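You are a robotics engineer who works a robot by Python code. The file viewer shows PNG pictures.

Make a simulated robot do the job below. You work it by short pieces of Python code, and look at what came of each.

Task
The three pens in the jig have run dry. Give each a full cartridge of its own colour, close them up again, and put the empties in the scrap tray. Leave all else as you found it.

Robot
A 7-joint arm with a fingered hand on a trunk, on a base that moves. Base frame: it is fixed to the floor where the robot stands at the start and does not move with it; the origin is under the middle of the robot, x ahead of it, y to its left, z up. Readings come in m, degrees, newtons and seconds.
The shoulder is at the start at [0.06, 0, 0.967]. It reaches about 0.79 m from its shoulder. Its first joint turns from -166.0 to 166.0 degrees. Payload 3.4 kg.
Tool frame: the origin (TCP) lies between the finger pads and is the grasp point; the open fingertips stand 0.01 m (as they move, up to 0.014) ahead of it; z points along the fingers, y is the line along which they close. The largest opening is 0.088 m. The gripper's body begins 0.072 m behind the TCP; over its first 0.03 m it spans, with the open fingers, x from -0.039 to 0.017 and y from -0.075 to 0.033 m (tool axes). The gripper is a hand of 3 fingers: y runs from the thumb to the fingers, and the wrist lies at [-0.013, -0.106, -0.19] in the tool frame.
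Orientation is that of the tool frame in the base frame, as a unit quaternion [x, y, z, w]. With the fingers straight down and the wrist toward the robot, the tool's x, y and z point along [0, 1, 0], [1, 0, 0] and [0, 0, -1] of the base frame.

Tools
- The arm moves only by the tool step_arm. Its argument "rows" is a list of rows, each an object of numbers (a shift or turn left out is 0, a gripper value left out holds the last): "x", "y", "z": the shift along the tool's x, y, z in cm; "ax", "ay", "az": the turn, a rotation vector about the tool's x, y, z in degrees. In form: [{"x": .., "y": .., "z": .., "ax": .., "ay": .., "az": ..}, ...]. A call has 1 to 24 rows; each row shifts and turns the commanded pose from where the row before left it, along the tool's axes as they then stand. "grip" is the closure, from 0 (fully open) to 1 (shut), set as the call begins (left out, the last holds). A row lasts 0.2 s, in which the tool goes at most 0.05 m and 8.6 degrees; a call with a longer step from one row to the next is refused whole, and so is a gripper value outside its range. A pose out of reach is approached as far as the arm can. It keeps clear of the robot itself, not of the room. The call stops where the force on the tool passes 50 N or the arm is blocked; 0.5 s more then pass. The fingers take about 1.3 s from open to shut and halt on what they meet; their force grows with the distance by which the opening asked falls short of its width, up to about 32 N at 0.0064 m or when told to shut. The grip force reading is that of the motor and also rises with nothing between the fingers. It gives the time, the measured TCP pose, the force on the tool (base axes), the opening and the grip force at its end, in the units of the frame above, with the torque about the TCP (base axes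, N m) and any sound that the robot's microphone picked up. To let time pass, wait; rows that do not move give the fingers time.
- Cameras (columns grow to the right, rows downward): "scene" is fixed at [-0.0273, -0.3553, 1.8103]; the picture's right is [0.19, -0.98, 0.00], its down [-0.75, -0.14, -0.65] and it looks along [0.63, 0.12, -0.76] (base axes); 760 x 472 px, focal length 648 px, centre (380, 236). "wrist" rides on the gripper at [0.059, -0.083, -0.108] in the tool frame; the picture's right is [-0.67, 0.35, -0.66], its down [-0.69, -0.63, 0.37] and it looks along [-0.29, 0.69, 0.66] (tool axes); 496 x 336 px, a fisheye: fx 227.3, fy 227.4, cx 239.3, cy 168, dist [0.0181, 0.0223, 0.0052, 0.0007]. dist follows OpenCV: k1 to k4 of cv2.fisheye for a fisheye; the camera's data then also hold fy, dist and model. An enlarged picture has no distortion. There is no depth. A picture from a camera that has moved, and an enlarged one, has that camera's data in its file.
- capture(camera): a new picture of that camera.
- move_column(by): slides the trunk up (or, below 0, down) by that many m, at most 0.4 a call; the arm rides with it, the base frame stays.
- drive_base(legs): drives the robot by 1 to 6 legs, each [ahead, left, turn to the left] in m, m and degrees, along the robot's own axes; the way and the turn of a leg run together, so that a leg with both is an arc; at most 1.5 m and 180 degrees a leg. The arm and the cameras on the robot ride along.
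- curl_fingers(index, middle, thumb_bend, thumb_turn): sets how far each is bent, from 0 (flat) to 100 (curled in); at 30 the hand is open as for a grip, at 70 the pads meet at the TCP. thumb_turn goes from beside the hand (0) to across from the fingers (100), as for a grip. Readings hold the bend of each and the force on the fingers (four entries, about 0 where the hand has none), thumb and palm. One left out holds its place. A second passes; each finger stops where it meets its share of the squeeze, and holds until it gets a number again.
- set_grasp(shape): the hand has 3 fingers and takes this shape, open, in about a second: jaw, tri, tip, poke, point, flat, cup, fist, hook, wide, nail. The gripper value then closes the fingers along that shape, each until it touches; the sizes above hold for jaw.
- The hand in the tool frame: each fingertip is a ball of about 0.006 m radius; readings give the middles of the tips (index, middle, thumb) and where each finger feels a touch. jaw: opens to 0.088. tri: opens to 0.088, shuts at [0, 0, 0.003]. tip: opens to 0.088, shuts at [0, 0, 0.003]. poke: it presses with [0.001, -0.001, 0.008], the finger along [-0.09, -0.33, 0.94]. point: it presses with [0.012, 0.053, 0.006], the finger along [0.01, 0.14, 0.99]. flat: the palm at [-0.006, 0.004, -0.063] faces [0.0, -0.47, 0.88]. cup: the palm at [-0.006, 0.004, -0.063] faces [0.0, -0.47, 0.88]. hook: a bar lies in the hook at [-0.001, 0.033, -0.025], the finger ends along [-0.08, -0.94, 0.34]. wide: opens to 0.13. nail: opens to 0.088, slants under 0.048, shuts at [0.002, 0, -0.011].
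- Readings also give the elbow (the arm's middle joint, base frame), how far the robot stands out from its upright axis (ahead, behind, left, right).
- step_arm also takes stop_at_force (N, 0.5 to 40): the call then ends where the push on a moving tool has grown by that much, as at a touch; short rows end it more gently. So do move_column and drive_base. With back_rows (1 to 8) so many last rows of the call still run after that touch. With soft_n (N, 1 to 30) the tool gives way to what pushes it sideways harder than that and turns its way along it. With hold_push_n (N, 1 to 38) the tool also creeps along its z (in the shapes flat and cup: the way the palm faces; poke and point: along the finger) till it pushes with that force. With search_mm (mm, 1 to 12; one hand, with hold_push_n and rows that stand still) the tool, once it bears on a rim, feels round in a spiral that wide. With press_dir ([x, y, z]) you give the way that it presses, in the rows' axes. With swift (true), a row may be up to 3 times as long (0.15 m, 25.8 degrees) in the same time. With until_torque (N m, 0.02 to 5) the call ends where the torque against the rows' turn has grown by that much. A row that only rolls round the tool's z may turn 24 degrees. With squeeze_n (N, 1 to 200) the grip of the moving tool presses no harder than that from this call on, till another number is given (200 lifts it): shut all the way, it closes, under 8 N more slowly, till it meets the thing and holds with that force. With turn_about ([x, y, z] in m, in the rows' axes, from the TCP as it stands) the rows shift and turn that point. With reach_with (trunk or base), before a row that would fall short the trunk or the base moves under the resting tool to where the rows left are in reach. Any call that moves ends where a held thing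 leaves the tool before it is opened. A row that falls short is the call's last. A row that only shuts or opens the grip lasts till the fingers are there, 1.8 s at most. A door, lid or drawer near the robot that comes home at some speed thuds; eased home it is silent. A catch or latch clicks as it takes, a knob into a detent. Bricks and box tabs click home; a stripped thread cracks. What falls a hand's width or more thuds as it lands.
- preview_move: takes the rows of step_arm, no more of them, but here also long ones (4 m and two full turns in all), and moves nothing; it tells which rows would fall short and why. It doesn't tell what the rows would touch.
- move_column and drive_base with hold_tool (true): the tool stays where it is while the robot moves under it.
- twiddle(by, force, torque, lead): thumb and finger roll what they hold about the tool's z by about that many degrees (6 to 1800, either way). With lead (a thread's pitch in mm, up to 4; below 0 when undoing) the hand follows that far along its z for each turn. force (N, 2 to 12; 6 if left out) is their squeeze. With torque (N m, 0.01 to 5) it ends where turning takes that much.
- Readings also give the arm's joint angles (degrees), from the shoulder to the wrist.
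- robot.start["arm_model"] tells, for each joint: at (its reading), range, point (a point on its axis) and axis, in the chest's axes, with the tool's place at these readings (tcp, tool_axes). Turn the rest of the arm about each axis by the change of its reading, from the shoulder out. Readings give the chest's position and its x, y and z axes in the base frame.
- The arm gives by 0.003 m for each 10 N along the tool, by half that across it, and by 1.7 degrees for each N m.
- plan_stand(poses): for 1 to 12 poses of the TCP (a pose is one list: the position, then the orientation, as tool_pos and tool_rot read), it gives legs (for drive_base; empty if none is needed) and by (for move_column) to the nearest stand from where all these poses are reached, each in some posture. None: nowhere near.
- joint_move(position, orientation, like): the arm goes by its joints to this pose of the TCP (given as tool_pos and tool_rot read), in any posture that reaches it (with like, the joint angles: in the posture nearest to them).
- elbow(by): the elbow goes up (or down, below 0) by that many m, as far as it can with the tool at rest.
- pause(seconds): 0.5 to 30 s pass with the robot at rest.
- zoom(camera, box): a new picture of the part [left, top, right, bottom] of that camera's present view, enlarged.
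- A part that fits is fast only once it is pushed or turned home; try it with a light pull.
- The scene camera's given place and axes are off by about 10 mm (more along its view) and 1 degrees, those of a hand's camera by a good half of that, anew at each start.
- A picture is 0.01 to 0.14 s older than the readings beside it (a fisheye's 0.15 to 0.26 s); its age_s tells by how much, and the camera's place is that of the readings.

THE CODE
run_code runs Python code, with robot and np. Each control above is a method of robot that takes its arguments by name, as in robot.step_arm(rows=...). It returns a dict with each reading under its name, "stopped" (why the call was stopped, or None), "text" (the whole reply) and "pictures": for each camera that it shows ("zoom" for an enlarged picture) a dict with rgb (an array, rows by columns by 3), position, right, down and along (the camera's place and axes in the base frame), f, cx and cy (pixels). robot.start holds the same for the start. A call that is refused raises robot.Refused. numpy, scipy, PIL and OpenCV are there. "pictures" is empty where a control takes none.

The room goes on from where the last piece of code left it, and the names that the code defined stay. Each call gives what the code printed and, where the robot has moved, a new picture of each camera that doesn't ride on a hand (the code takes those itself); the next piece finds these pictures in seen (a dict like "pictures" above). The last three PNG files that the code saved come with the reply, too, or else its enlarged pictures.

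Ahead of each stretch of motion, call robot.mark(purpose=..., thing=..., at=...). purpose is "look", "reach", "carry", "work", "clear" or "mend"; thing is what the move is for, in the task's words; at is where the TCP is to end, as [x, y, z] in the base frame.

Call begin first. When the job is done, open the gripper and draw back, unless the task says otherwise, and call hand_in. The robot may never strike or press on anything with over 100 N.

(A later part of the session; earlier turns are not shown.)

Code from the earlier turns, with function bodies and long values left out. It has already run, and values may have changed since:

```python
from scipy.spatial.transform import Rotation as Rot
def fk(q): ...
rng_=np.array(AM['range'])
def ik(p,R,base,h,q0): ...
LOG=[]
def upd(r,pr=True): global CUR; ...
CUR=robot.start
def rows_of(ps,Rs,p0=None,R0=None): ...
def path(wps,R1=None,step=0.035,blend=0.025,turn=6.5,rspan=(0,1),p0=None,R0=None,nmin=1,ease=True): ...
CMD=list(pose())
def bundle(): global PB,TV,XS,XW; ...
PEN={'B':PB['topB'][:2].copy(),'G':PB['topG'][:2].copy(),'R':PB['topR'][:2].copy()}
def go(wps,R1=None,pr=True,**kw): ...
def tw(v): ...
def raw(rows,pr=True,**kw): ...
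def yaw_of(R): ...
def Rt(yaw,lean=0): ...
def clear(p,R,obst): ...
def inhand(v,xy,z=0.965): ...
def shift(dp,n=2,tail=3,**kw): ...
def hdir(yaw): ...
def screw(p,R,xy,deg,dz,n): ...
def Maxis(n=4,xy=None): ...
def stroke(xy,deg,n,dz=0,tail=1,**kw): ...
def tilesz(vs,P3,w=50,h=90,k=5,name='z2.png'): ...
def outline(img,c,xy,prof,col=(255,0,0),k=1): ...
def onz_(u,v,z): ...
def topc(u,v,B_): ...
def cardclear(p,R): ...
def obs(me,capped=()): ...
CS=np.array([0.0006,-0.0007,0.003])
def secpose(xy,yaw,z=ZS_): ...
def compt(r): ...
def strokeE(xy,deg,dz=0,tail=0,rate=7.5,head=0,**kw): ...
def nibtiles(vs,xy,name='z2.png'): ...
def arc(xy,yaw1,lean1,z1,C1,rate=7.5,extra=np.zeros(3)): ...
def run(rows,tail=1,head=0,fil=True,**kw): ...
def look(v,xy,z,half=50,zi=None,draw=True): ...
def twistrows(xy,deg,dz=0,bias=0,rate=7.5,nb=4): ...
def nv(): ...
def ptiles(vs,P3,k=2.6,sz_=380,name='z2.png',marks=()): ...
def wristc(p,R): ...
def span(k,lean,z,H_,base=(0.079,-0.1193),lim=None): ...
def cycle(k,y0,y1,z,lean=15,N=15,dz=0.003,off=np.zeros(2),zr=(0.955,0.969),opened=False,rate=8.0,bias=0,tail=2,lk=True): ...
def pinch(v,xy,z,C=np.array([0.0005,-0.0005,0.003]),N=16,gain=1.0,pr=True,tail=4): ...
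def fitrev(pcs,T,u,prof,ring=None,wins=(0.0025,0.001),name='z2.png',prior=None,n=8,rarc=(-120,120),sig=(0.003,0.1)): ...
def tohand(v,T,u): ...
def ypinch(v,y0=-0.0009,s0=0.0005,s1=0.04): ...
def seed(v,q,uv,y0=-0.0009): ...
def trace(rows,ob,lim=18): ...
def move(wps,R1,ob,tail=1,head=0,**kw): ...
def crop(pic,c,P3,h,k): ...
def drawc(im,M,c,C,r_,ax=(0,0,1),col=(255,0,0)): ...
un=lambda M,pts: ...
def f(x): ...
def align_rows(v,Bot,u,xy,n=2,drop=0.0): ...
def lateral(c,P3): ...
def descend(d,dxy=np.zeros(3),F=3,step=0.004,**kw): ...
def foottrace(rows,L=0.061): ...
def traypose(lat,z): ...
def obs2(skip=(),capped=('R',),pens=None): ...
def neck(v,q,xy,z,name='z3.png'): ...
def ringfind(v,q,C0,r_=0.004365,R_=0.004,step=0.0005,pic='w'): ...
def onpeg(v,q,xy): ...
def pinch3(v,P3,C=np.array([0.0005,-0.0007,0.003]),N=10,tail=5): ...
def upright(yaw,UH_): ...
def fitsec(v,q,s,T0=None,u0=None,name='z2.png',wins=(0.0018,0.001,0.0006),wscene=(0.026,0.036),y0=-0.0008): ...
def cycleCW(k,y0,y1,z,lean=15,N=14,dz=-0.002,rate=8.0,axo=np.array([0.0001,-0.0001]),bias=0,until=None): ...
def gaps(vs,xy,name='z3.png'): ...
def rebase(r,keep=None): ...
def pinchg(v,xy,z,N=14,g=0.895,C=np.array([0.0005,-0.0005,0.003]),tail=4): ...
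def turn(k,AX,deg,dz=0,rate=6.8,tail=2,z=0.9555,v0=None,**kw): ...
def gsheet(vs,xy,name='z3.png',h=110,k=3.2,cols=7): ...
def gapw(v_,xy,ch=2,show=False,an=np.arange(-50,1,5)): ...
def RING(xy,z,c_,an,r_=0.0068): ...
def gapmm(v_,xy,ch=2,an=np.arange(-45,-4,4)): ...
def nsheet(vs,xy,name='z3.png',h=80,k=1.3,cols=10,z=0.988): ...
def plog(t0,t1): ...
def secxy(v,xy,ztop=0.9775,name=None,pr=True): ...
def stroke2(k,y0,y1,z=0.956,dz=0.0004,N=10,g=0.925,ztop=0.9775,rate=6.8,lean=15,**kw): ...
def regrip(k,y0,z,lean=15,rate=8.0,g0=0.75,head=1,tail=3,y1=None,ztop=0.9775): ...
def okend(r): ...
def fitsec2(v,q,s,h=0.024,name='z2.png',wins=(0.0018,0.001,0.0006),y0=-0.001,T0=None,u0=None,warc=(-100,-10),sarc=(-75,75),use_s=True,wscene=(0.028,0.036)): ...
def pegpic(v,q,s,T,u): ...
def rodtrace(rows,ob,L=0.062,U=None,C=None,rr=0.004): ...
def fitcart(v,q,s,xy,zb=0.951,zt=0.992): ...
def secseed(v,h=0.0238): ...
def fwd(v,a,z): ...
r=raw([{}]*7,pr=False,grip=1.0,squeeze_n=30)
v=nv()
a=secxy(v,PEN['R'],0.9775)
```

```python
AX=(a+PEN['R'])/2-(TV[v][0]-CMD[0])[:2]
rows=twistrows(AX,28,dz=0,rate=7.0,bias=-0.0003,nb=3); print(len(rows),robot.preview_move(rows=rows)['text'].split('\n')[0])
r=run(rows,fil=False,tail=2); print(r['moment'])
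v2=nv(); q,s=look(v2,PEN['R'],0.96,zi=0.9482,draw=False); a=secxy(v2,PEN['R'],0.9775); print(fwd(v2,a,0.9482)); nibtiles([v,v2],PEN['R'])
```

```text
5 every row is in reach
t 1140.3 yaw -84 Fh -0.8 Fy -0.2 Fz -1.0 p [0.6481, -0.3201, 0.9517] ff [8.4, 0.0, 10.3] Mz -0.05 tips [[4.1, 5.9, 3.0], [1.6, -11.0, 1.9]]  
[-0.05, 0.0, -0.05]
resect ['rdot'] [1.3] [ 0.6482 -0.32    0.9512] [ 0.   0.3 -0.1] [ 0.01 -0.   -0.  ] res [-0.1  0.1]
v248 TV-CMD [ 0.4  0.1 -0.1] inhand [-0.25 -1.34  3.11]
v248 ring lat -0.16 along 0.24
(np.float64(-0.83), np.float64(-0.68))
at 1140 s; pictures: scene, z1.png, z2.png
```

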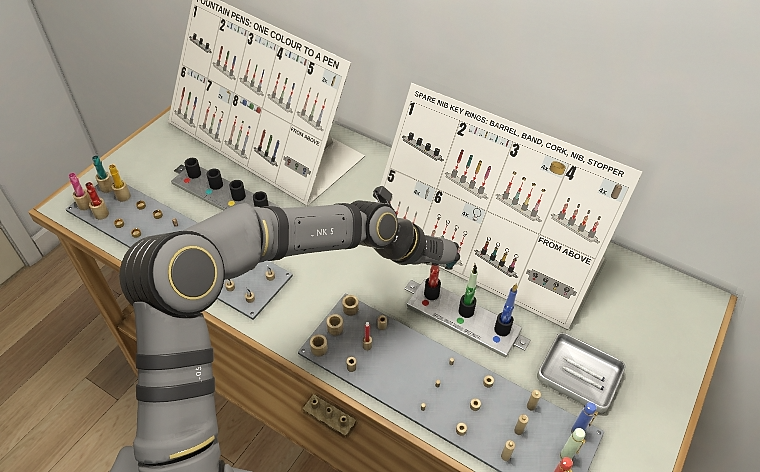

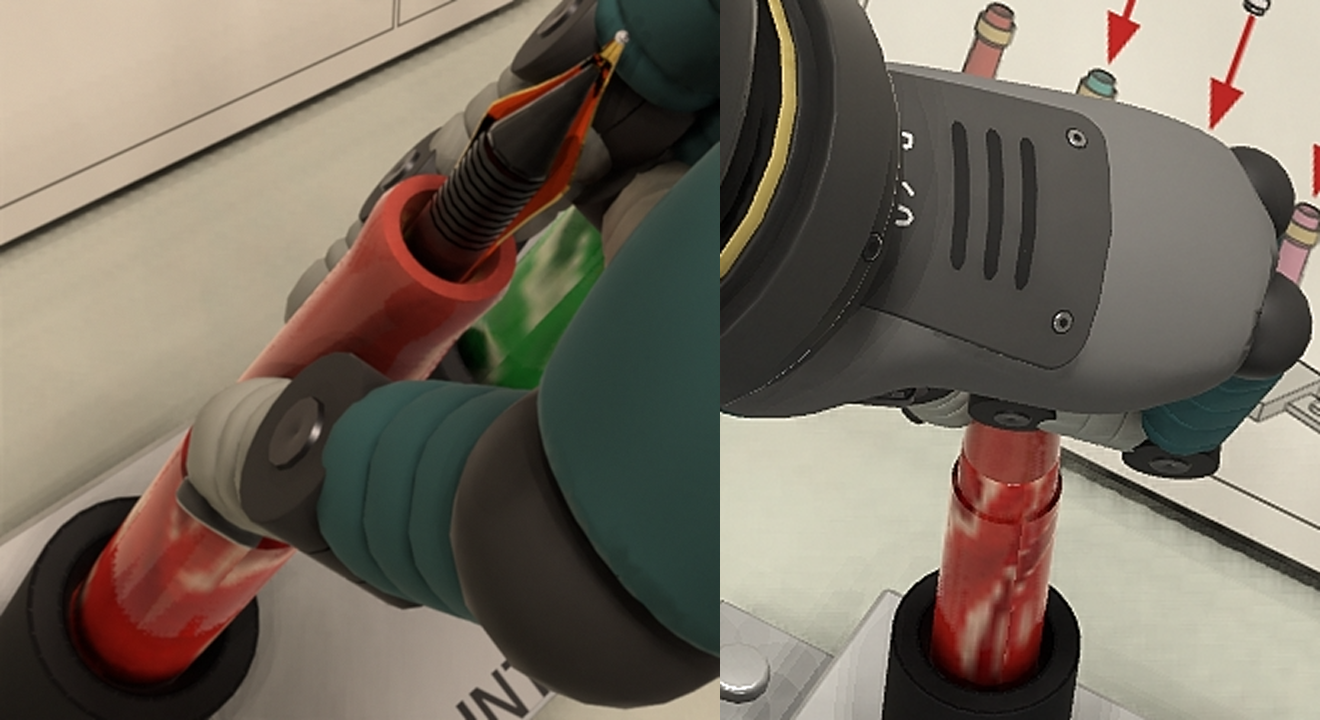

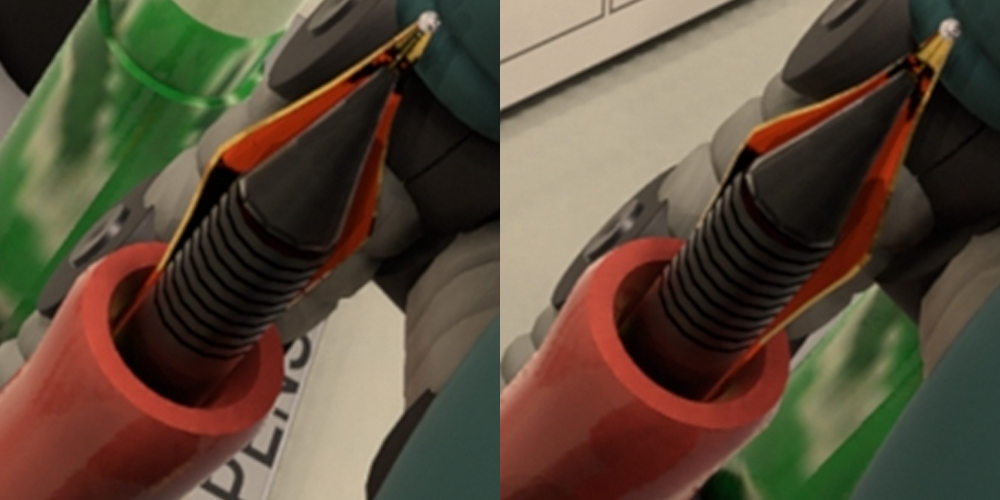

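```python
def lean_of(R): y=yaw_of(R); z=R.apply([0,0,1]); return np.degrees(np.arctan2(z@hdir(y),-z[2]))
for i in list(range(167,182))+list(range(226,237)):
    L_=LOG[i]; R_=Rot.from_quat(L_['tool_rot']); p=np.array(L_['tool_pos']); k='G' if i<200 else 'B'; ff=L_['finger forces']; F=np.array(L_.get('mean force') or L_['wrist_force']); y=yaw_of(R_)
    print(i,L_['clock'],L_['shape'],'z%.4f'%p[2],'yaw %.0f lean %.0f'%(y,lean_of(R_)),'fw %.1f y %.1f'%(np.r_[PEN[k]-p[:2],0]@hdir(y)*1000,np.r_[PEN[k]-p[:2],0]@hdir(y-90)*1000),'Fh %.1f Fy %.1f Fz %.1f'%(F@hdir(y),F@hdir(y-90),F[2]),'Mz',L_['moment'][2],'ff',ff[0],ff[1],ff[4],'gap',L_['finger_gap'],np.round(np.array(L_['fingertips'])*1000,1).tolist(),(L_.get('stopped') or '')[:30])
print(CUR['grasp_force'],CUR['touch'])
```

```text
167 299.1 tip z0.9506 yaw -92 lean 16 fw 2.3 y -2.1 Fh 0.1 Fy -0.0 Fz -0.2 Mz 0.03 ff 0.0 0.0 0.0 gap 0.0269 [[-0.4, 18.8, 2.6], [-6.2, -2.9, -39.4], [0.3, -18.9, 1.9]] 
168 299.6 tip z0.9514 yaw -92 lean 16 fw 0.9 y -3.2 Fh -0.2 Fy 0.3 Fz -0.2 Mz 0.03 ff 0.0 0.1 0.0 gap 0.0269 [[-0.4, 18.8, 2.6], [-6.2, -2.9, -39.4], [0.3, -18.9, 1.9]] 
169 301.3 tip z0.9523 yaw -92 lean 16 fw -1.1 y -2.8 Fh 0.6 Fy 0.3 Fz 0.1 Mz -0.07 ff 26.5 0.0 26.8 gap 0.0059 [[2.3, 6.8, 2.8], [-7.0, -2.8, -45.2], [-1.0, -10.3, 2.7]] 
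170 302.7 tip z0.9512 yaw -92 lean 16 fw 0.5 y -1.8 Fh 0.9 Fy 0.3 Fz 0.3 Mz 0.0 ff 0.0 0.0 0.1 gap 0.0257 [[-0.5, 18.1, 2.5], [-7.7, -4.0, -39.4], [0.1, -18.5, 2.6]] 
171 303.4 tip z0.9504 yaw -92 lean 16 fw 3.0 y -2.4 Fh -1.0 Fy 0.8 Fz -0.1 Mz 0.0 ff 0.0 0.1 0.0 gap 0.0258 [[-0.5, 18.1, 2.5], [-7.7, -4.0, -39.4], [0.1, -18.5, 2.6]] 
172 305.4 tip z0.9503 yaw -92 lean 16 fw 3.0 y -2.5 Fh -0.1 Fy -0.1 Fz 0.2 Mz 0.0 ff 26.4 0.1 26.2 gap 0.0067 [[1.5, 7.0, 3.4], [-7.0, -3.5, -45.6], [-0.4, -10.2, 1.9]] 
173 306.8 tip z0.9500 yaw -68 lean 15 fw 4.0 y -1.3 Fh 1.2 Fy 2.4 Fz 0.1 Mz -0.06 ff 28.7 0.1 27.5 gap 0.0066 [[1.5, 7.0, 3.4], [-6.2, -1.5, -48.4], [4.7, -11.3, 2.5]] 
174 308.4 tip z0.9511 yaw -58 lean 16 fw 3.7 y -3.1 Fh 0.8 Fy 0.5 Fz -0.9 Mz -0.1 ff 28.4 0.0 28.7 gap 0.0061 [[1.5, 7.0, 3.4], [-6.2, -1.5, -48.4], [4.7, -11.3, 2.5]] 
175 309.6 tip z0.9499 yaw -49 lean 16 fw 4.0 y -8.2 Fh 2.5 Fy 19.0 Fz -0.5 Mz -0.11 ff 20.3 0.1 0.0 gap 0.0058 [[1.7, 0.7, 2.0], [-7.2, -0.7, -50.3], [-4.7, 9.8, -7.6]] 
176 312.1 tip z0.9515 yaw -48 lean 16 fw 6.9 y -6.4 Fh -0.4 Fy 3.2 Fz -0.8 Mz -0.04 ff 0.0 0.1 0.0 gap 0.0248 [[0.1, 19.5, 1.8], [-7.2, -3.8, -38.9], [0.6, -19.8, 2.8]] 
177 313.9 tip z0.9499 yaw -90 lean 16 fw 1.7 y -2.4 Fh -0.3 Fy 0.3 Fz -0.8 Mz 0.01 ff 0.1 0.0 0.1 gap 0.0248 [[0.1, 19.5, 1.8], [-7.2, -3.8, -38.9], [0.6, -19.8, 2.8]] 
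178 314.5 tip z0.9489 yaw -90 lean 16 fw 2.0 y -3.0 Fh 0.7 Fy 0.5 Fz 0.3 Mz -0.02 ff 0.0 0.0 0.0 gap 0.0248 [[0.1, 19.5, 1.8], [-7.2, -3.8, -38.9], [0.6, -19.8, 2.8]] 
179 316.1 tip z0.9485 yaw -90 lean 16 fw 1.6 y -1.9 Fh 0.4 Fy -0.2 Fz 0.3 Mz 0.02 ff 29.0 0.0 28.9 gap 0.0053 [[1.5, 9.3, 2.7], [-6.7, -2.5, -44.6], [-2.6, -9.8, 1.5]] 
180 317.7 tip z0.9478 yaw -50 lean 15 fw 4.5 y -1.8 Fh -3.0 Fy -2.4 Fz -0.2 Mz 0.01 ff 27.6 0.0 28.1 gap 0.0049 [[1.0, 8.3, 3.2], [-6.7, -1.6, -50.3], [5.5, -11.0, 2.2]] 
181 319.3 tip z0.9494 yaw -50 lean 16 fw 1.8 y -1.6 Fh -1.2 Fy -0.4 Fz -0.4 Mz 0.01 ff 0.0 0.0 0.0 gap 0.0257 [[-0.1, 17.8, 3.5], [-7.1, -3.2, -40.0], [0.5, -19.2, 2.9]] 
226 377.2 jaw z0.9252 yaw -112 lean 65 fw 3.6 y -1.9 Fh 0.4 Fy 0.1 Fz 0.3 Mz 0.02 ff 0.0 0.1 0.1 gap 0.028 [[4.7, 21.4, 4.2], [-9.8, 20.7, 2.9], [0.2, -20.9, 2.5]] 
227 378.4 jaw z0.9255 yaw -112 lean 65 fw 3.8 y -1.0 Fh -0.2 Fy 0.3 Fz -0.1 Mz -0.02 ff 3.5 1.0 3.8 gap 0.0099 [[5.1, 9.9, 4.1], [-8.5, 10.6, 4.7], [0.1, -13.9, 2.9]] 
228 379.4 jaw z0.9233 yaw -112 lean 65 fw 5.3 y -1.5 Fh -0.7 Fy 2.3 Fz 7.8 Mz -0.03 ff 9.9 2.7 10.9 gap 0.0086 [[5.1, 9.9, 4.1], [-10.0, 8.9, 2.7], [2.1, -11.5, 3.2]] 
229 380.9 jaw z0.9523 yaw -112 lean 65 fw 3.4 y -1.3 Fh 0.7 Fy -0.2 Fz 0.1 Mz 0.01 ff 0.0 0.1 0.1 gap 0.0239 [[4.6, 19.3, 4.2], [-9.4, 19.1, 3.0], [-0.2, -18.9, 2.2]] 
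230 382.5 jaw z0.9522 yaw -112 lean 65 fw 6.3 y -1.6 Fh -1.4 Fy 0.3 Fz 0.1 Mz -0.05 ff 19.7 11.6 30.3 gap 0.0027 [[5.8, 6.0, 4.5], [-5.0, 8.1, 3.0], [-0.8, -9.9, 1.5]] 
231 383.1 jaw z0.9523 yaw -112 lean 65 fw 6.2 y -1.6 Fh -3.7 Fy -0.1 Fz 0.2 Mz -0.07 ff 20.6 11.9 31.0 gap 0.0027 [[5.7, 6.8, 3.9], [-5.0, 8.1, 3.0], [-0.8, -9.9, 1.5]] 
232 384.8 jaw z0.9529 yaw -82 lean 65 fw 7.8 y -2.5 Fh -9.3 Fy -3.1 Fz 0.6 Mz 0.0 ff 20.9 7.7 28.9 gap 0.002 [[5.7, 7.5, 3.8], [-10.0, 5.8, 1.7], [0.5, -9.2, 1.8]] 
233 387.3 jaw z0.9518 yaw -82 lean 65 fw 4.7 y -2.1 Fh -4.2 Fy 4.9 Fz 0.3 Mz 0.0 ff 0.1 0.0 0.0 gap 0.0252 [[4.3, 18.0, 3.2], [-10.1, 17.4, 2.7], [1.0, -21.6, 2.5]] 
234 391.5 jaw z0.9697 yaw -116 lean 10 fw 41.2 y -4.0 Fh 0.1 Fy 0.2 Fz -0.1 Mz -0.02 ff 0.0 0.0 0.0 gap 0.0239 [[4.3, 18.0, 3.2], [-10.1, 17.4, 2.7], [0.2, -18.9, 3.4]] 
235 392.4 tip z0.9699 yaw -116 lean 10 fw 41.0 y -4.2 Fh -0.1 Fy 0.3 Fz 0.6 Mz -0.02 ff 0.1 0.0 0.0 gap 0.0797 [[-0.4, 46.9, 3.1], [-7.6, -2.5, -36.1], [-0.8, -49.3, 1.4]] 
236 398.8 tip z0.9703 yaw -116 lean 10 fw 0.1 y -0.1 Fh -0.4 Fy 0.2 Fz 0.4 Mz 0.01 ff 0.0 0.1 0.1 gap 0.0231 [[0.5, 18.0, 3.7], [-6.8, -3.1, -39.5], [0.2, -19.2, 2.9]] 
15.0 [[0.0023, 0.006, 0.0018], None, [0.001, -0.0063, 0.0017]]
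at 1140 s; pictures: none, as the robot has not moved
```

```python
ob=obs2(skip=('R','sec','cartG'),capped=())
def jpose(yaw,h,z=0.951,lean=65):
    R_=Rt(yaw,lean); return np.r_[PEN['R'],z+0.0013]-h*hdir(yaw)+0.001*hdir(yaw-90),R_
for y in (-125,-122,-112,-100,-92,-85):
    p_,R_=jpose(y,0.0023); print(y,sorted(clear(p_,R_,ob).items(),key=lambda t:t[1])[:3])
pJ0,RJ0=jpose(-122,0.038); pJ,_=jpose(-122,0.0023)
rows1=path([CMD[0]-0.02*hdir(-90)+[0,0,0.002],pJ0],RJ0,p0=CMD[0],R0=CMD[1],blend=0.015,step=0.012,rspan=(0.0,1))
rows2=rows_of([pJ],[RJ0],pJ0,RJ0); ps,Rs=screw(pJ,RJ0,PEN['R'],30,0,4); rows3=rows_of(ps,Rs,pJ,RJ0)
print(len(rows1),trace(rows1,ob)); t=robot.preview_move(rows=rows1+rows2+rows3); print(t['text'])
```

```text
-125 [('G', 39), ('cartR', 48), ('B', 102)]
-122 [('G', 36), ('cartR', 43), ('B', 100)]
-112 [('cartR', 29), ('G', 29), ('B', 93)]
-100 [('G', 20), ('cartR', 21), ('B', 86)]
-92 [('G', 15), ('cartR', 23), ('B', 83)]
-85 [('G', 12), ('cartR', 29), ('B', 77)]
10 {'cartR': 30, 'G': 15}
every row is in reach
fingertips at the last pose, as now bent (base frame): [[0.651, -0.327, 0.955], [0.598, -0.316, 0.967], [0.649, -0.309, 0.954]]
at 1140 s; pictures: scene
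```

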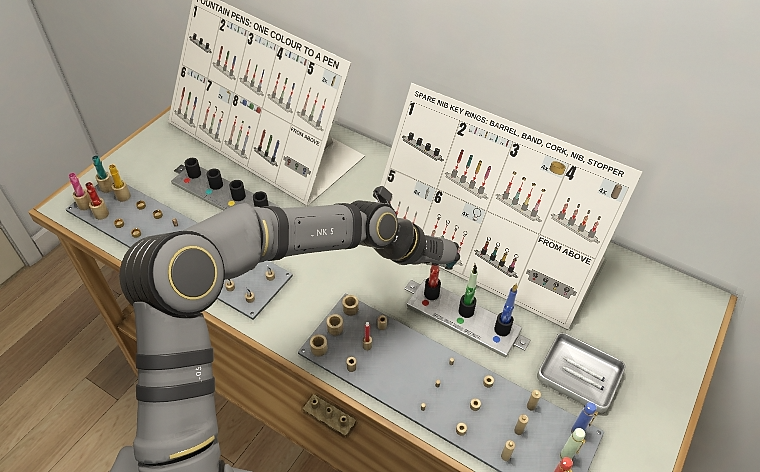

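```python
q0=np.array(CUR['joint angles'],float); p_,R_=CMD[0].copy(),CMD[1]; print(rng_.tolist())
for w in rows1+rows2+rows3:
    p_=p_+R_.apply([w[k]/100 for k in 'xyz']); R_=R_*Rot.from_rotvec([w[k] for k in('ax','ay','az')],degrees=True)
    q0,e=ik(p_,R_,(0.0797,-0.1185,0),1.0904,q0); pts=fk(q0)[2]+[0.0797,-0.1185,1.0904]; print(np.round(q0),round(e,2),np.round(pts[3],2),np.round(pts[5],3))
```

```text
[[-164.0, 164.0], [-84.0, 118.0], [-147.0, 147.0], [2.0, 147.0], [-164.0, 164.0], [-115.0, 115.0], [-172.0, 172.0]]
[-30.  47. -57.  99.  12.  21.  77.] 0.0 [ 0.33 -0.04  1.25] [ 0.554 -0.218  1.12 ]
[-35.  50. -61. 103.  15.  17.  83.] 0.0 [ 0.33 -0.02  1.25] [ 0.542 -0.208  1.11 ]
[-40.  53. -65. 106.  18.  14.  90.] 0.0 [ 0.33 -0.    1.23] [ 0.533 -0.197  1.1  ]
[-44.  58. -69. 109.  21.  12.  96.] 0.0 [0.33 0.02 1.22] [ 0.525 -0.185  1.088]
[-48.  63. -71. 111.  25.  12. 103.] 0.0 [0.32 0.04 1.2 ] [ 0.52  -0.173  1.076]
[-52.  70. -74. 112.  29.  12. 110.] 0.0 [0.32 0.06 1.17] [ 0.516 -0.16   1.064]
[-56.  77. -76. 112.  33.  15. 118.] 0.0 [0.31 0.07 1.14] [ 0.515 -0.147  1.051]
[-58.  84. -78. 112.  36.  18. 126.] 0.0 [0.31 0.09 1.11] [ 0.517 -0.134  1.039]
[-61.  91. -80. 110.  37.  23. 135.] 0.0 [0.3  0.09 1.08] [ 0.52  -0.121  1.026]
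[-62.  94. -81. 109.  38.  25. 139.] 0.0 [0.29 0.09 1.07] [ 0.522 -0.115  1.021]
[-54.  95. -82. 101.  38.  26. 139.] 0.0 [0.32 0.07 1.06] [ 0.552 -0.134  1.021]
[-54.  88. -77. 107.  37.  13. 133.] 0.0 [0.32 0.07 1.09] [ 0.529 -0.149  1.021]
[-52.  79. -72. 112.  32.  -2. 129.] 0.0 [0.33 0.06 1.13] [ 0.508 -0.166  1.021]
[-48.  71. -67. 116.  23. -15. 127.] 0.0 [0.33 0.04 1.16] [ 0.489 -0.185  1.021]
[-42.  65. -64. 119.  13. -27. 128.] 0.0 [0.34 0.02 1.19] [ 0.473 -0.207  1.021]
at 1140 s; pictures: none, as the robot has not moved
```

```python
robot.mark(purpose='reach',thing='grip section of the red pen',at=pJ.round(4).tolist())
r=run(rows1,head=2,tail=1,grip=0.66)
r=upd(robot.set_grasp(shape='jaw'),False); print(compt(r),r['joint angles'])
v=nv(); q,s=look(v,PEN['R'],0.955,zi=0.951,half=60)
```

```text
t 1144.5 yaw -122 Fh 0.9 Fy 0.9 Fz 0.2 p [0.6161, -0.2992, 0.9531] ff [0.0, 0.0, 0.0] Mz -0.01 tips [[1.3, 20.7, 3.4], [0.6, -22.1, 2.2]]  
   reading-cmd [-0.   0.1  0.8] [ 0.07 -0.12 -0.15]
t 1145.4 yaw -122 Fh -0.8 Fy 0.3 Fz -0.8 p [0.6163, -0.2993, 0.9532] ff [0.0, 0.0, 0.0] Mz 0.01 tips [[4.8, 46.1, 3.3], [1.0, -48.5, 1.9]]   [-61.4, 94.4, -80.8, 109.1, 38.8, 25.8, 138.2]
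resect ['gdot'] [1.14] [ 0.6163 -0.2987  0.9527] [-0.1  0.5 -0.5] [ 0.02 -0.   -0.  ] res [0.2 0.4]
v249 TV-CMD [0.1 0.6 0.2] inhand [14.64 -0.5  35.34]
at 1147 s; pictures: scene, z1.png, z3.png
```

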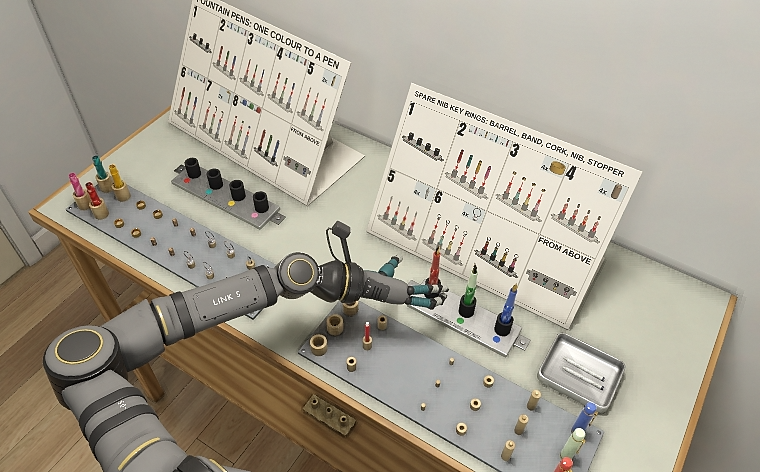

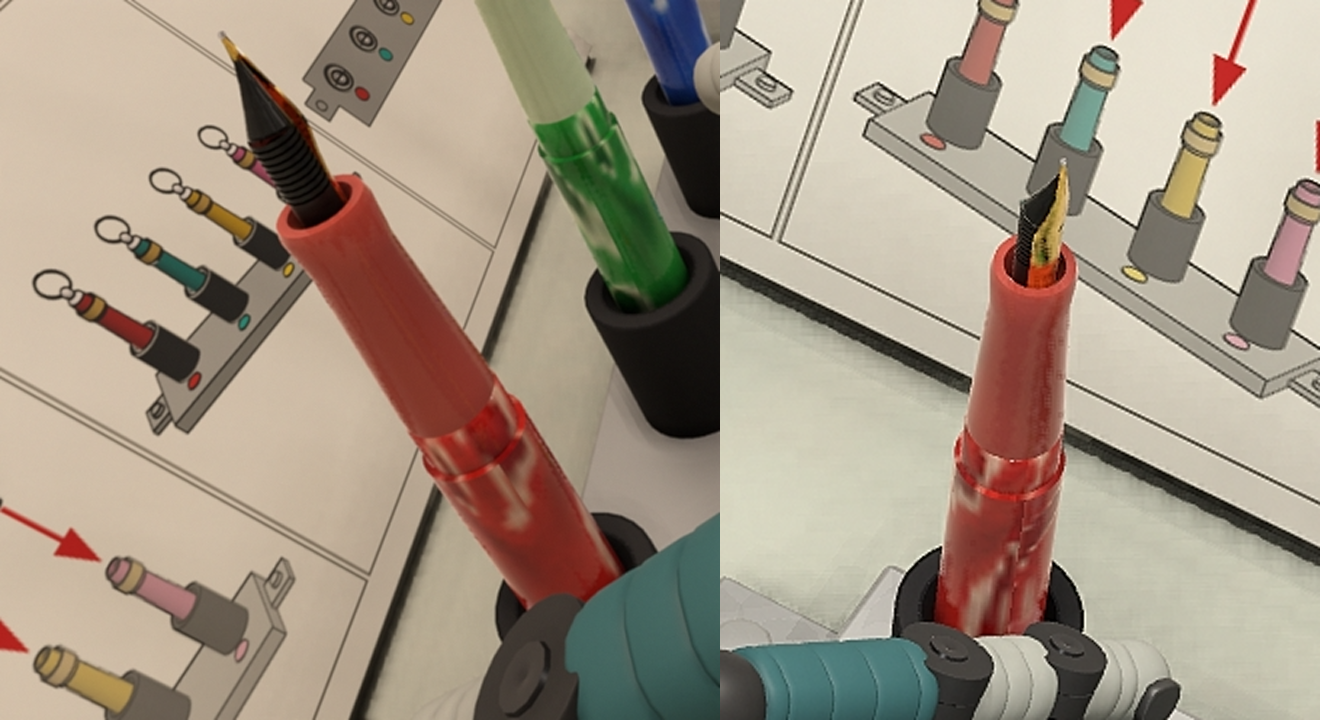

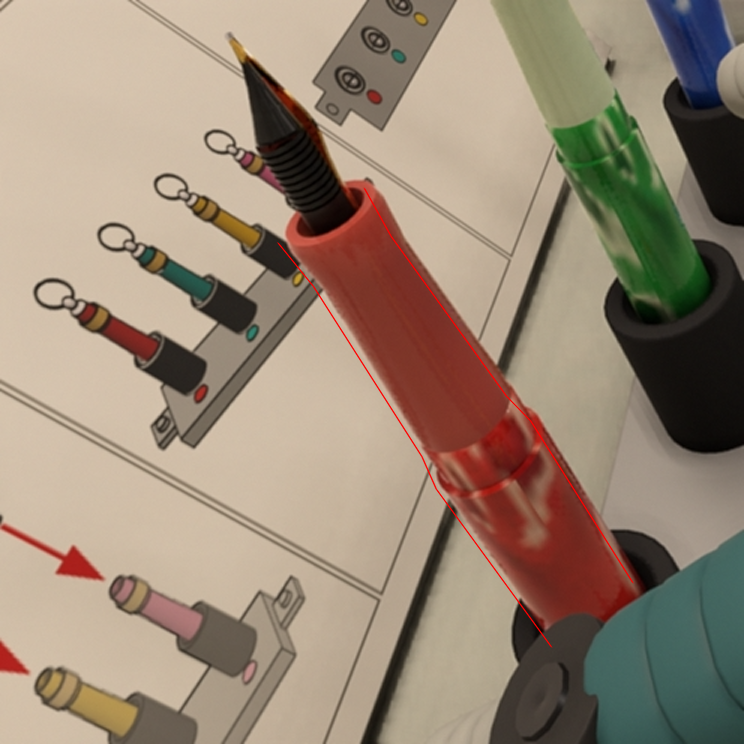

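```python
pJ,_=jpose(-122,0.003)
r=go([pJ],RJ0,step=0.012,head=3,tail=4,pr=False,grip=0.72); print(compt(r))
v=nv(); q,s=look(v,PEN['R'],0.955,zi=0.951,half=50); a=secxy(v,PEN['R'],0.9775,name='z2.png')
h_=inhand(v,a,0.951); print(h_,0.4226*h_[0]+0.906*h_[2]); h_=inhand(v,PEN['R'],0.951); print(h_,0.4226*h_[0]+0.906*h_[2])
```

```text
t 1152.7 yaw -122 Fh 0.2 Fy 0.2 Fz -0.1 p [0.6453, -0.3186, 0.9515] ff [0.0, 0.0, 0.1] Mz 0.0 tips [[4.6, 17.5, 2.2], [-0.5, -18.4, 1.8]]  
resect ['rdot'] [1.34] [ 0.6469 -0.318   0.9523] [ 1.3  0.2 -0.1] [ 0.   -0.03 -0.  ] res [-0.6  0.4]
v250 TV-CMD [1.2 0.  0.1] inhand [-0.29 -0.56  2.36]
v250 ring lat -0.40 along -1.53
[-0.42 -0.29  2.09] 1.716048
[-0.29 -0.56  2.36] 2.015606
at 1153 s; pictures: scene, z1.png, z3.png, z2.png
```

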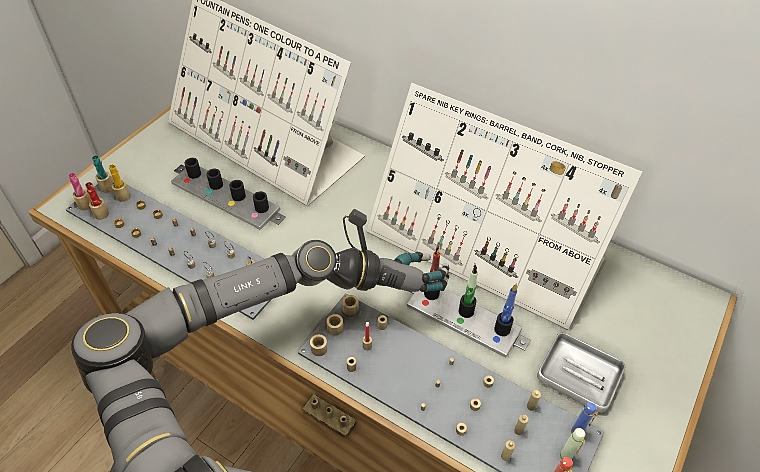

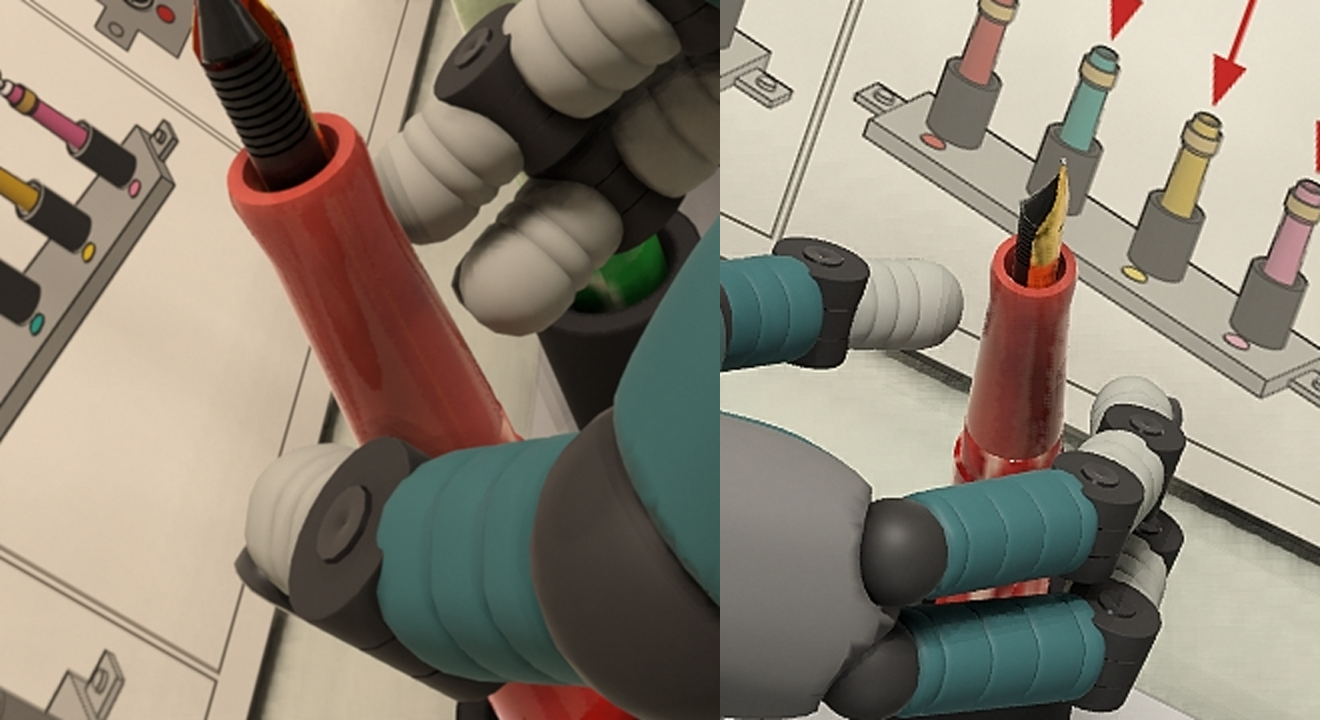

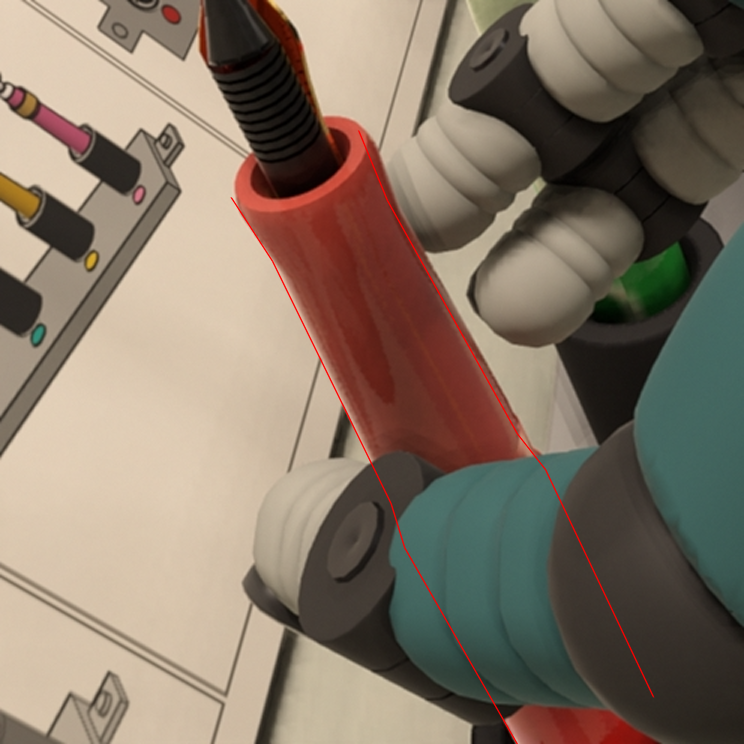

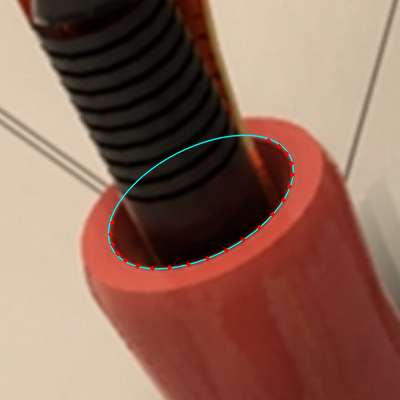

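```python
robot.mark(purpose='work',thing='grip section of the red pen',at=jpose(-92,0.003)[0].round(4).tolist())
r=raw([{}]*6,pr=False,grip=1.0,squeeze_n=200); print(compt(r),r['moment'],r['finger forces'],np.round(np.array(r['fingertips'])*1000,1).tolist())
v=nv(); q,s=look(v,PEN['R'],0.955,zi=0.951,half=50,draw=False); a=secxy(v,PEN['R'],0.9775)
h_=inhand(v,a,0.951); print(h_,0.4226*h_[0]+0.906*h_[2])
```

```text
t 1154.9 yaw -122 Fh 1.3 Fy -0.0 Fz 0.6 p [0.6474, -0.3185, 0.953] ff [18.2, 11.2, 28.9] Mz -0.02 tips [[4.7, 8.7, 3.0], [-0.1, -8.8, 2.2]]   [-0.06, 0.06, -0.02] [18.2, 11.2, 0.1, 0.1, 28.9, 0.0] [[4.7, 8.7, 3.0], [-10.6, 8.8, 1.5], [-0.1, -8.8, 2.2]]
resect ['rdot'] [1.35] [ 0.648  -0.3183  0.9527] [ 1.6 -0.  -0. ] [-0.   -0.03 -0.  ] res [-0.8  0.4]
v251 TV-CMD [ 2.2 -0.3  0.5] inhand [-1.09 -0.23  1.58]
v251 ring lat -0.72 along -1.84
[-1.32  0.24  1.08] 0.42064800000000013
at 1155 s; pictures: scene, z1.png
```

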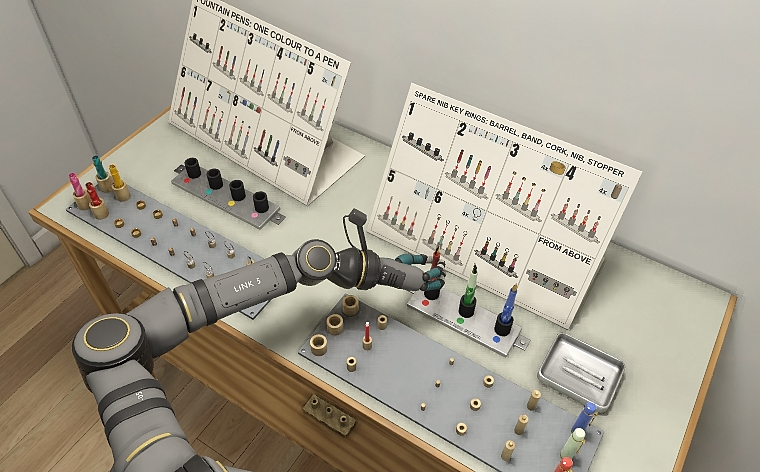

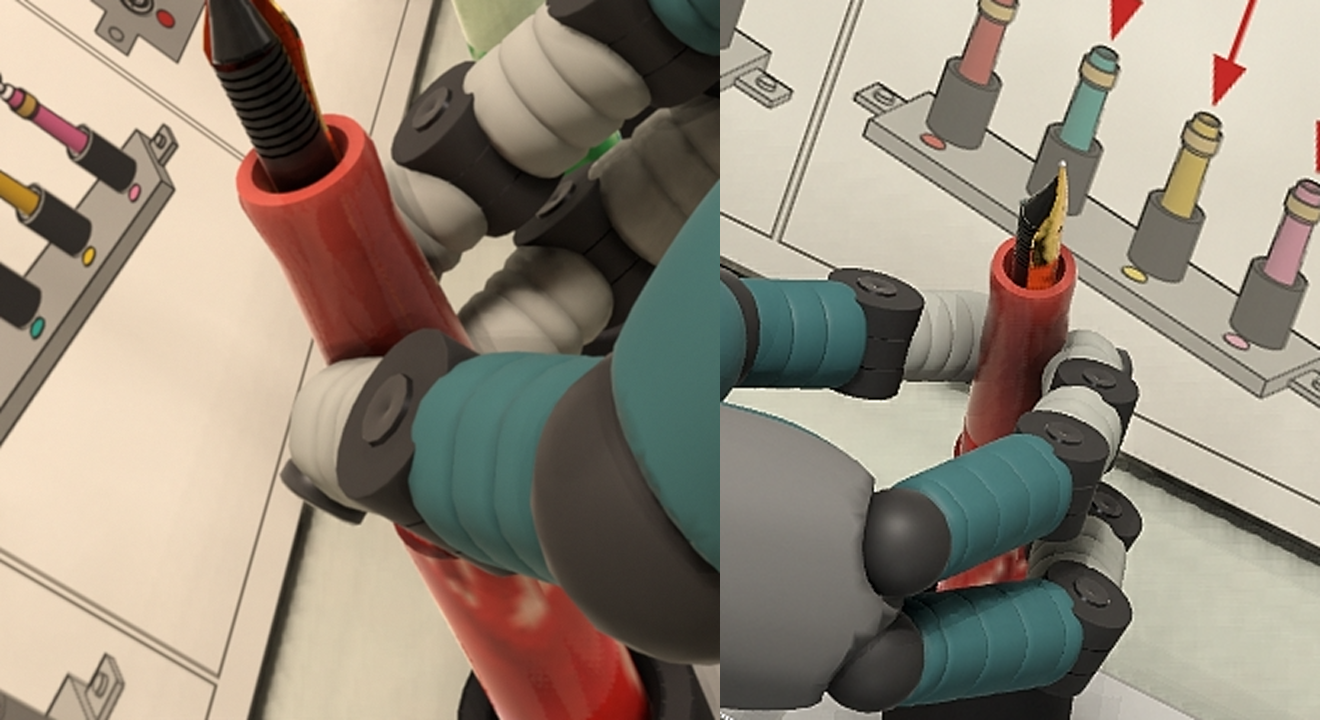

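```python
AX=PEN['R']-np.array([0.0013,0.0])
ps,Rs=screw(CMD[0],CMD[1],AX,30,0,4); rows=rows_of(ps,Rs,CMD[0],CMD[1])
r=run(rows,fil=False,tail=1); print(r['moment'],r['finger forces'],np.round(np.array(r['fingertips'])*1000,1).tolist())
F=np.array(r['wrist_force'])
if np.linalg.norm(F)>5: r=raw([{}]*2,pr=False,grip=0.72); print('opened',compt(r))
v2=nv(); q,s=look(v2,PEN['R'],0.955,zi=0.951,half=50,draw=False); nsheet([v,v2],PEN['R'],h=250,k=4,cols=2)
```

```text
t 1156.5 yaw -92 Fh 0.3 Fy 1.4 Fz -0.6 p [0.6456, -0.3199, 0.9518] ff [19.9, 10.3, 27.9] Mz -0.07 tips [[4.9, 9.1, 3.2], [1.5, -10.3, 1.9]]  
[-0.01, 0.05, -0.07] [19.9, 10.3, 0.0, 0.0, 27.9, 0.0] [[4.9, 9.1, 3.2], [-8.4, 9.0, 2.6], [1.5, -10.3, 1.9]]
resect ['rdot'] [1.34] [ 0.646  -0.3194  0.9522] [ 0.4  0.6 -0.1] [ 0.01 -0.01 -0.  ] res [-0.3  0.3]
v252 TV-CMD [ 0.3 -0.4  0. ] inhand [ 0.17 -0.92  3.14]
at 1157 s; pictures: scene, z1.png, z3.png
```

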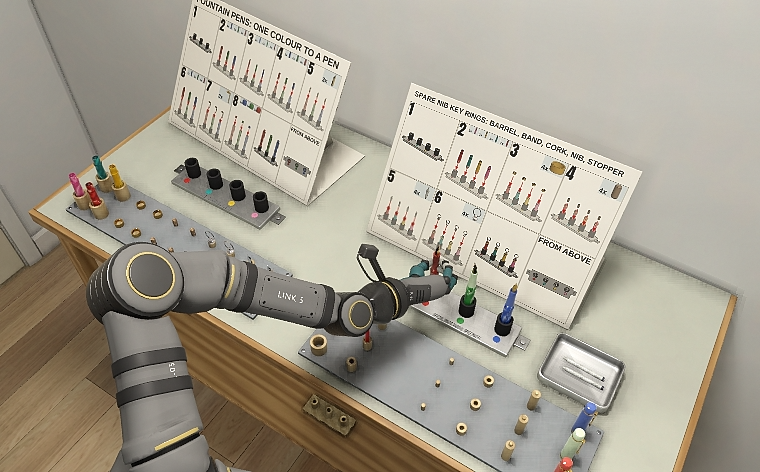

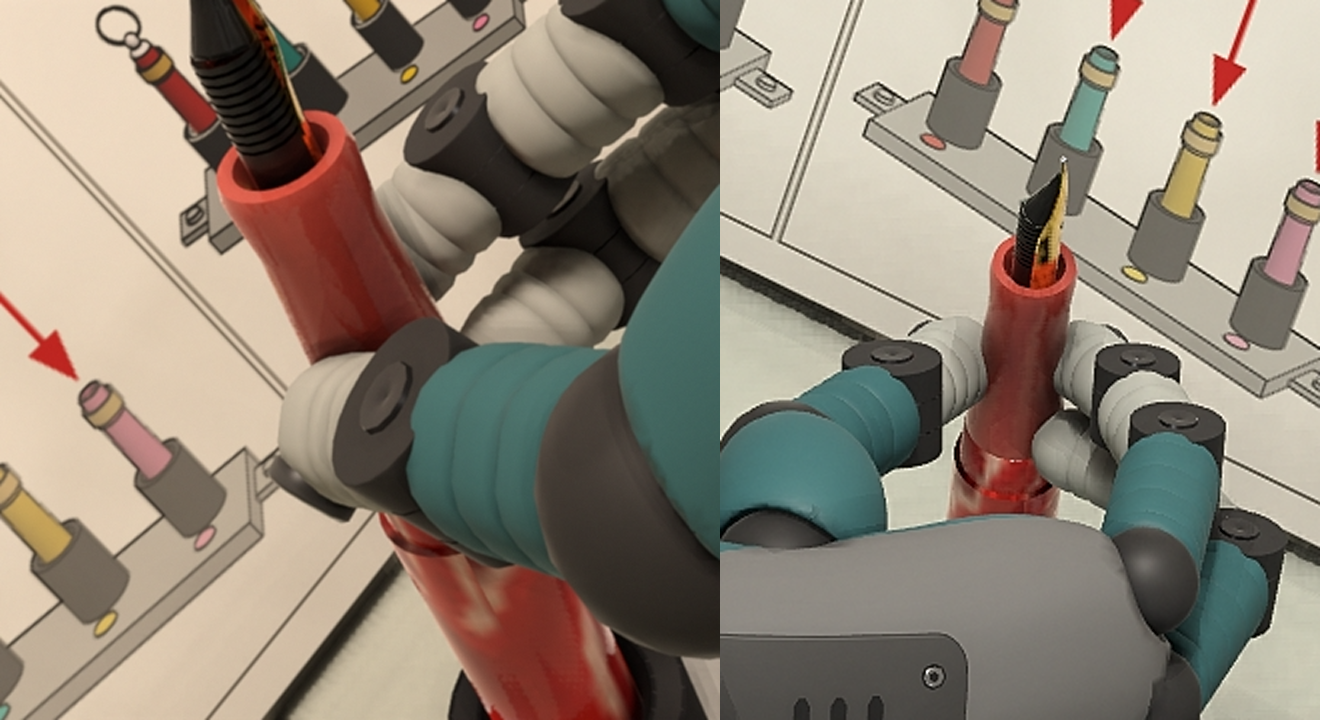

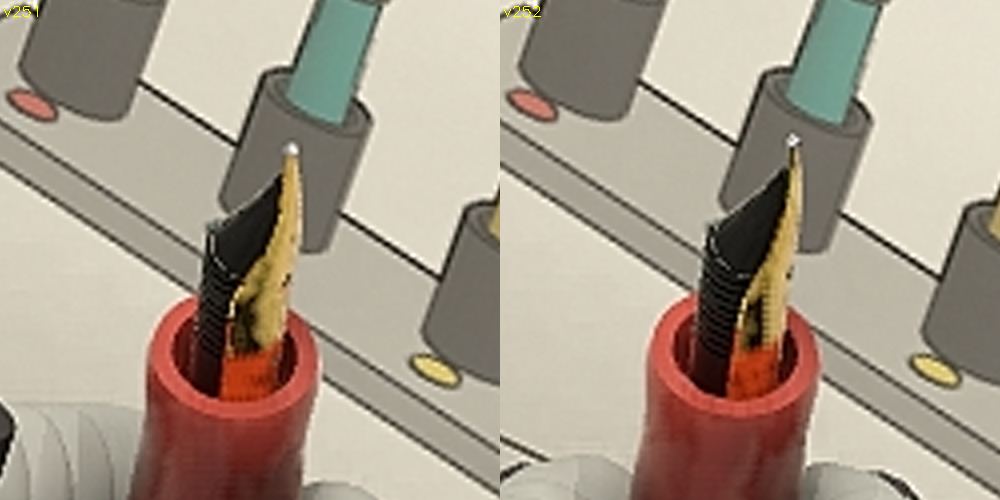

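```python
v=v2; AX=PEN['R']-np.array([0.0003,-0.0003])
ps,Rs=screw(CMD[0],CMD[1],AX,17,0,3); rows=rows_of(ps,Rs,CMD[0],CMD[1]); print(trace(rows,ob),robot.preview_move(rows=rows)['text'].split('\n')[0])
assert min(trace(rows,ob).values())>5
r=run(rows,fil=False,tail=1); print(r['moment'],r['finger forces'],np.round(np.array(r['fingertips'])*1000,1).tolist())
F=np.array(r['wrist_force'])
if np.linalg.norm(F)>5: r=raw([{}]*2,pr=False,grip=0.72); print('opened',compt(r))
v2=nv(); q,s=look(v2,PEN['R'],0.955,zi=0.951,half=50,draw=False); nsheet(['v251',v,v2],PEN['R'],h=250,k=4,cols=3)
```

```text
{'cartR': 28, 'G': 9} every row is in reach
t 1158.0 yaw -75 Fh 0.6 Fy 2.2 Fz 4.4 p [0.6444, -0.3212, 0.9539] ff [19.6, 11.5, 27.6] Mz -0.04 tips [[4.9, 9.1, 3.2], [0.1, -8.9, 1.2]]  
[-0.09, 0.1, -0.04] [19.6, 11.5, 0.0, 0.0, 27.6, 0.0] [[4.9, 9.1, 3.2], [-9.4, 8.6, 2.1], [0.1, -8.9, 1.2]]
resect ['rdot', 'gdot'] [1.32, 1.35] [ 0.6462 -0.3193  0.9529] [ 1.   1.3 -0. ] [ 0.03 -0.02 -0.01] res [-0.9  0.2  0.1  0.2]
v253 TV-CMD [0.2 0.5 0.7] inhand [-0.49 -0.02  3.33]
at 1158 s; pictures: scene, z1.png, z3.png
```

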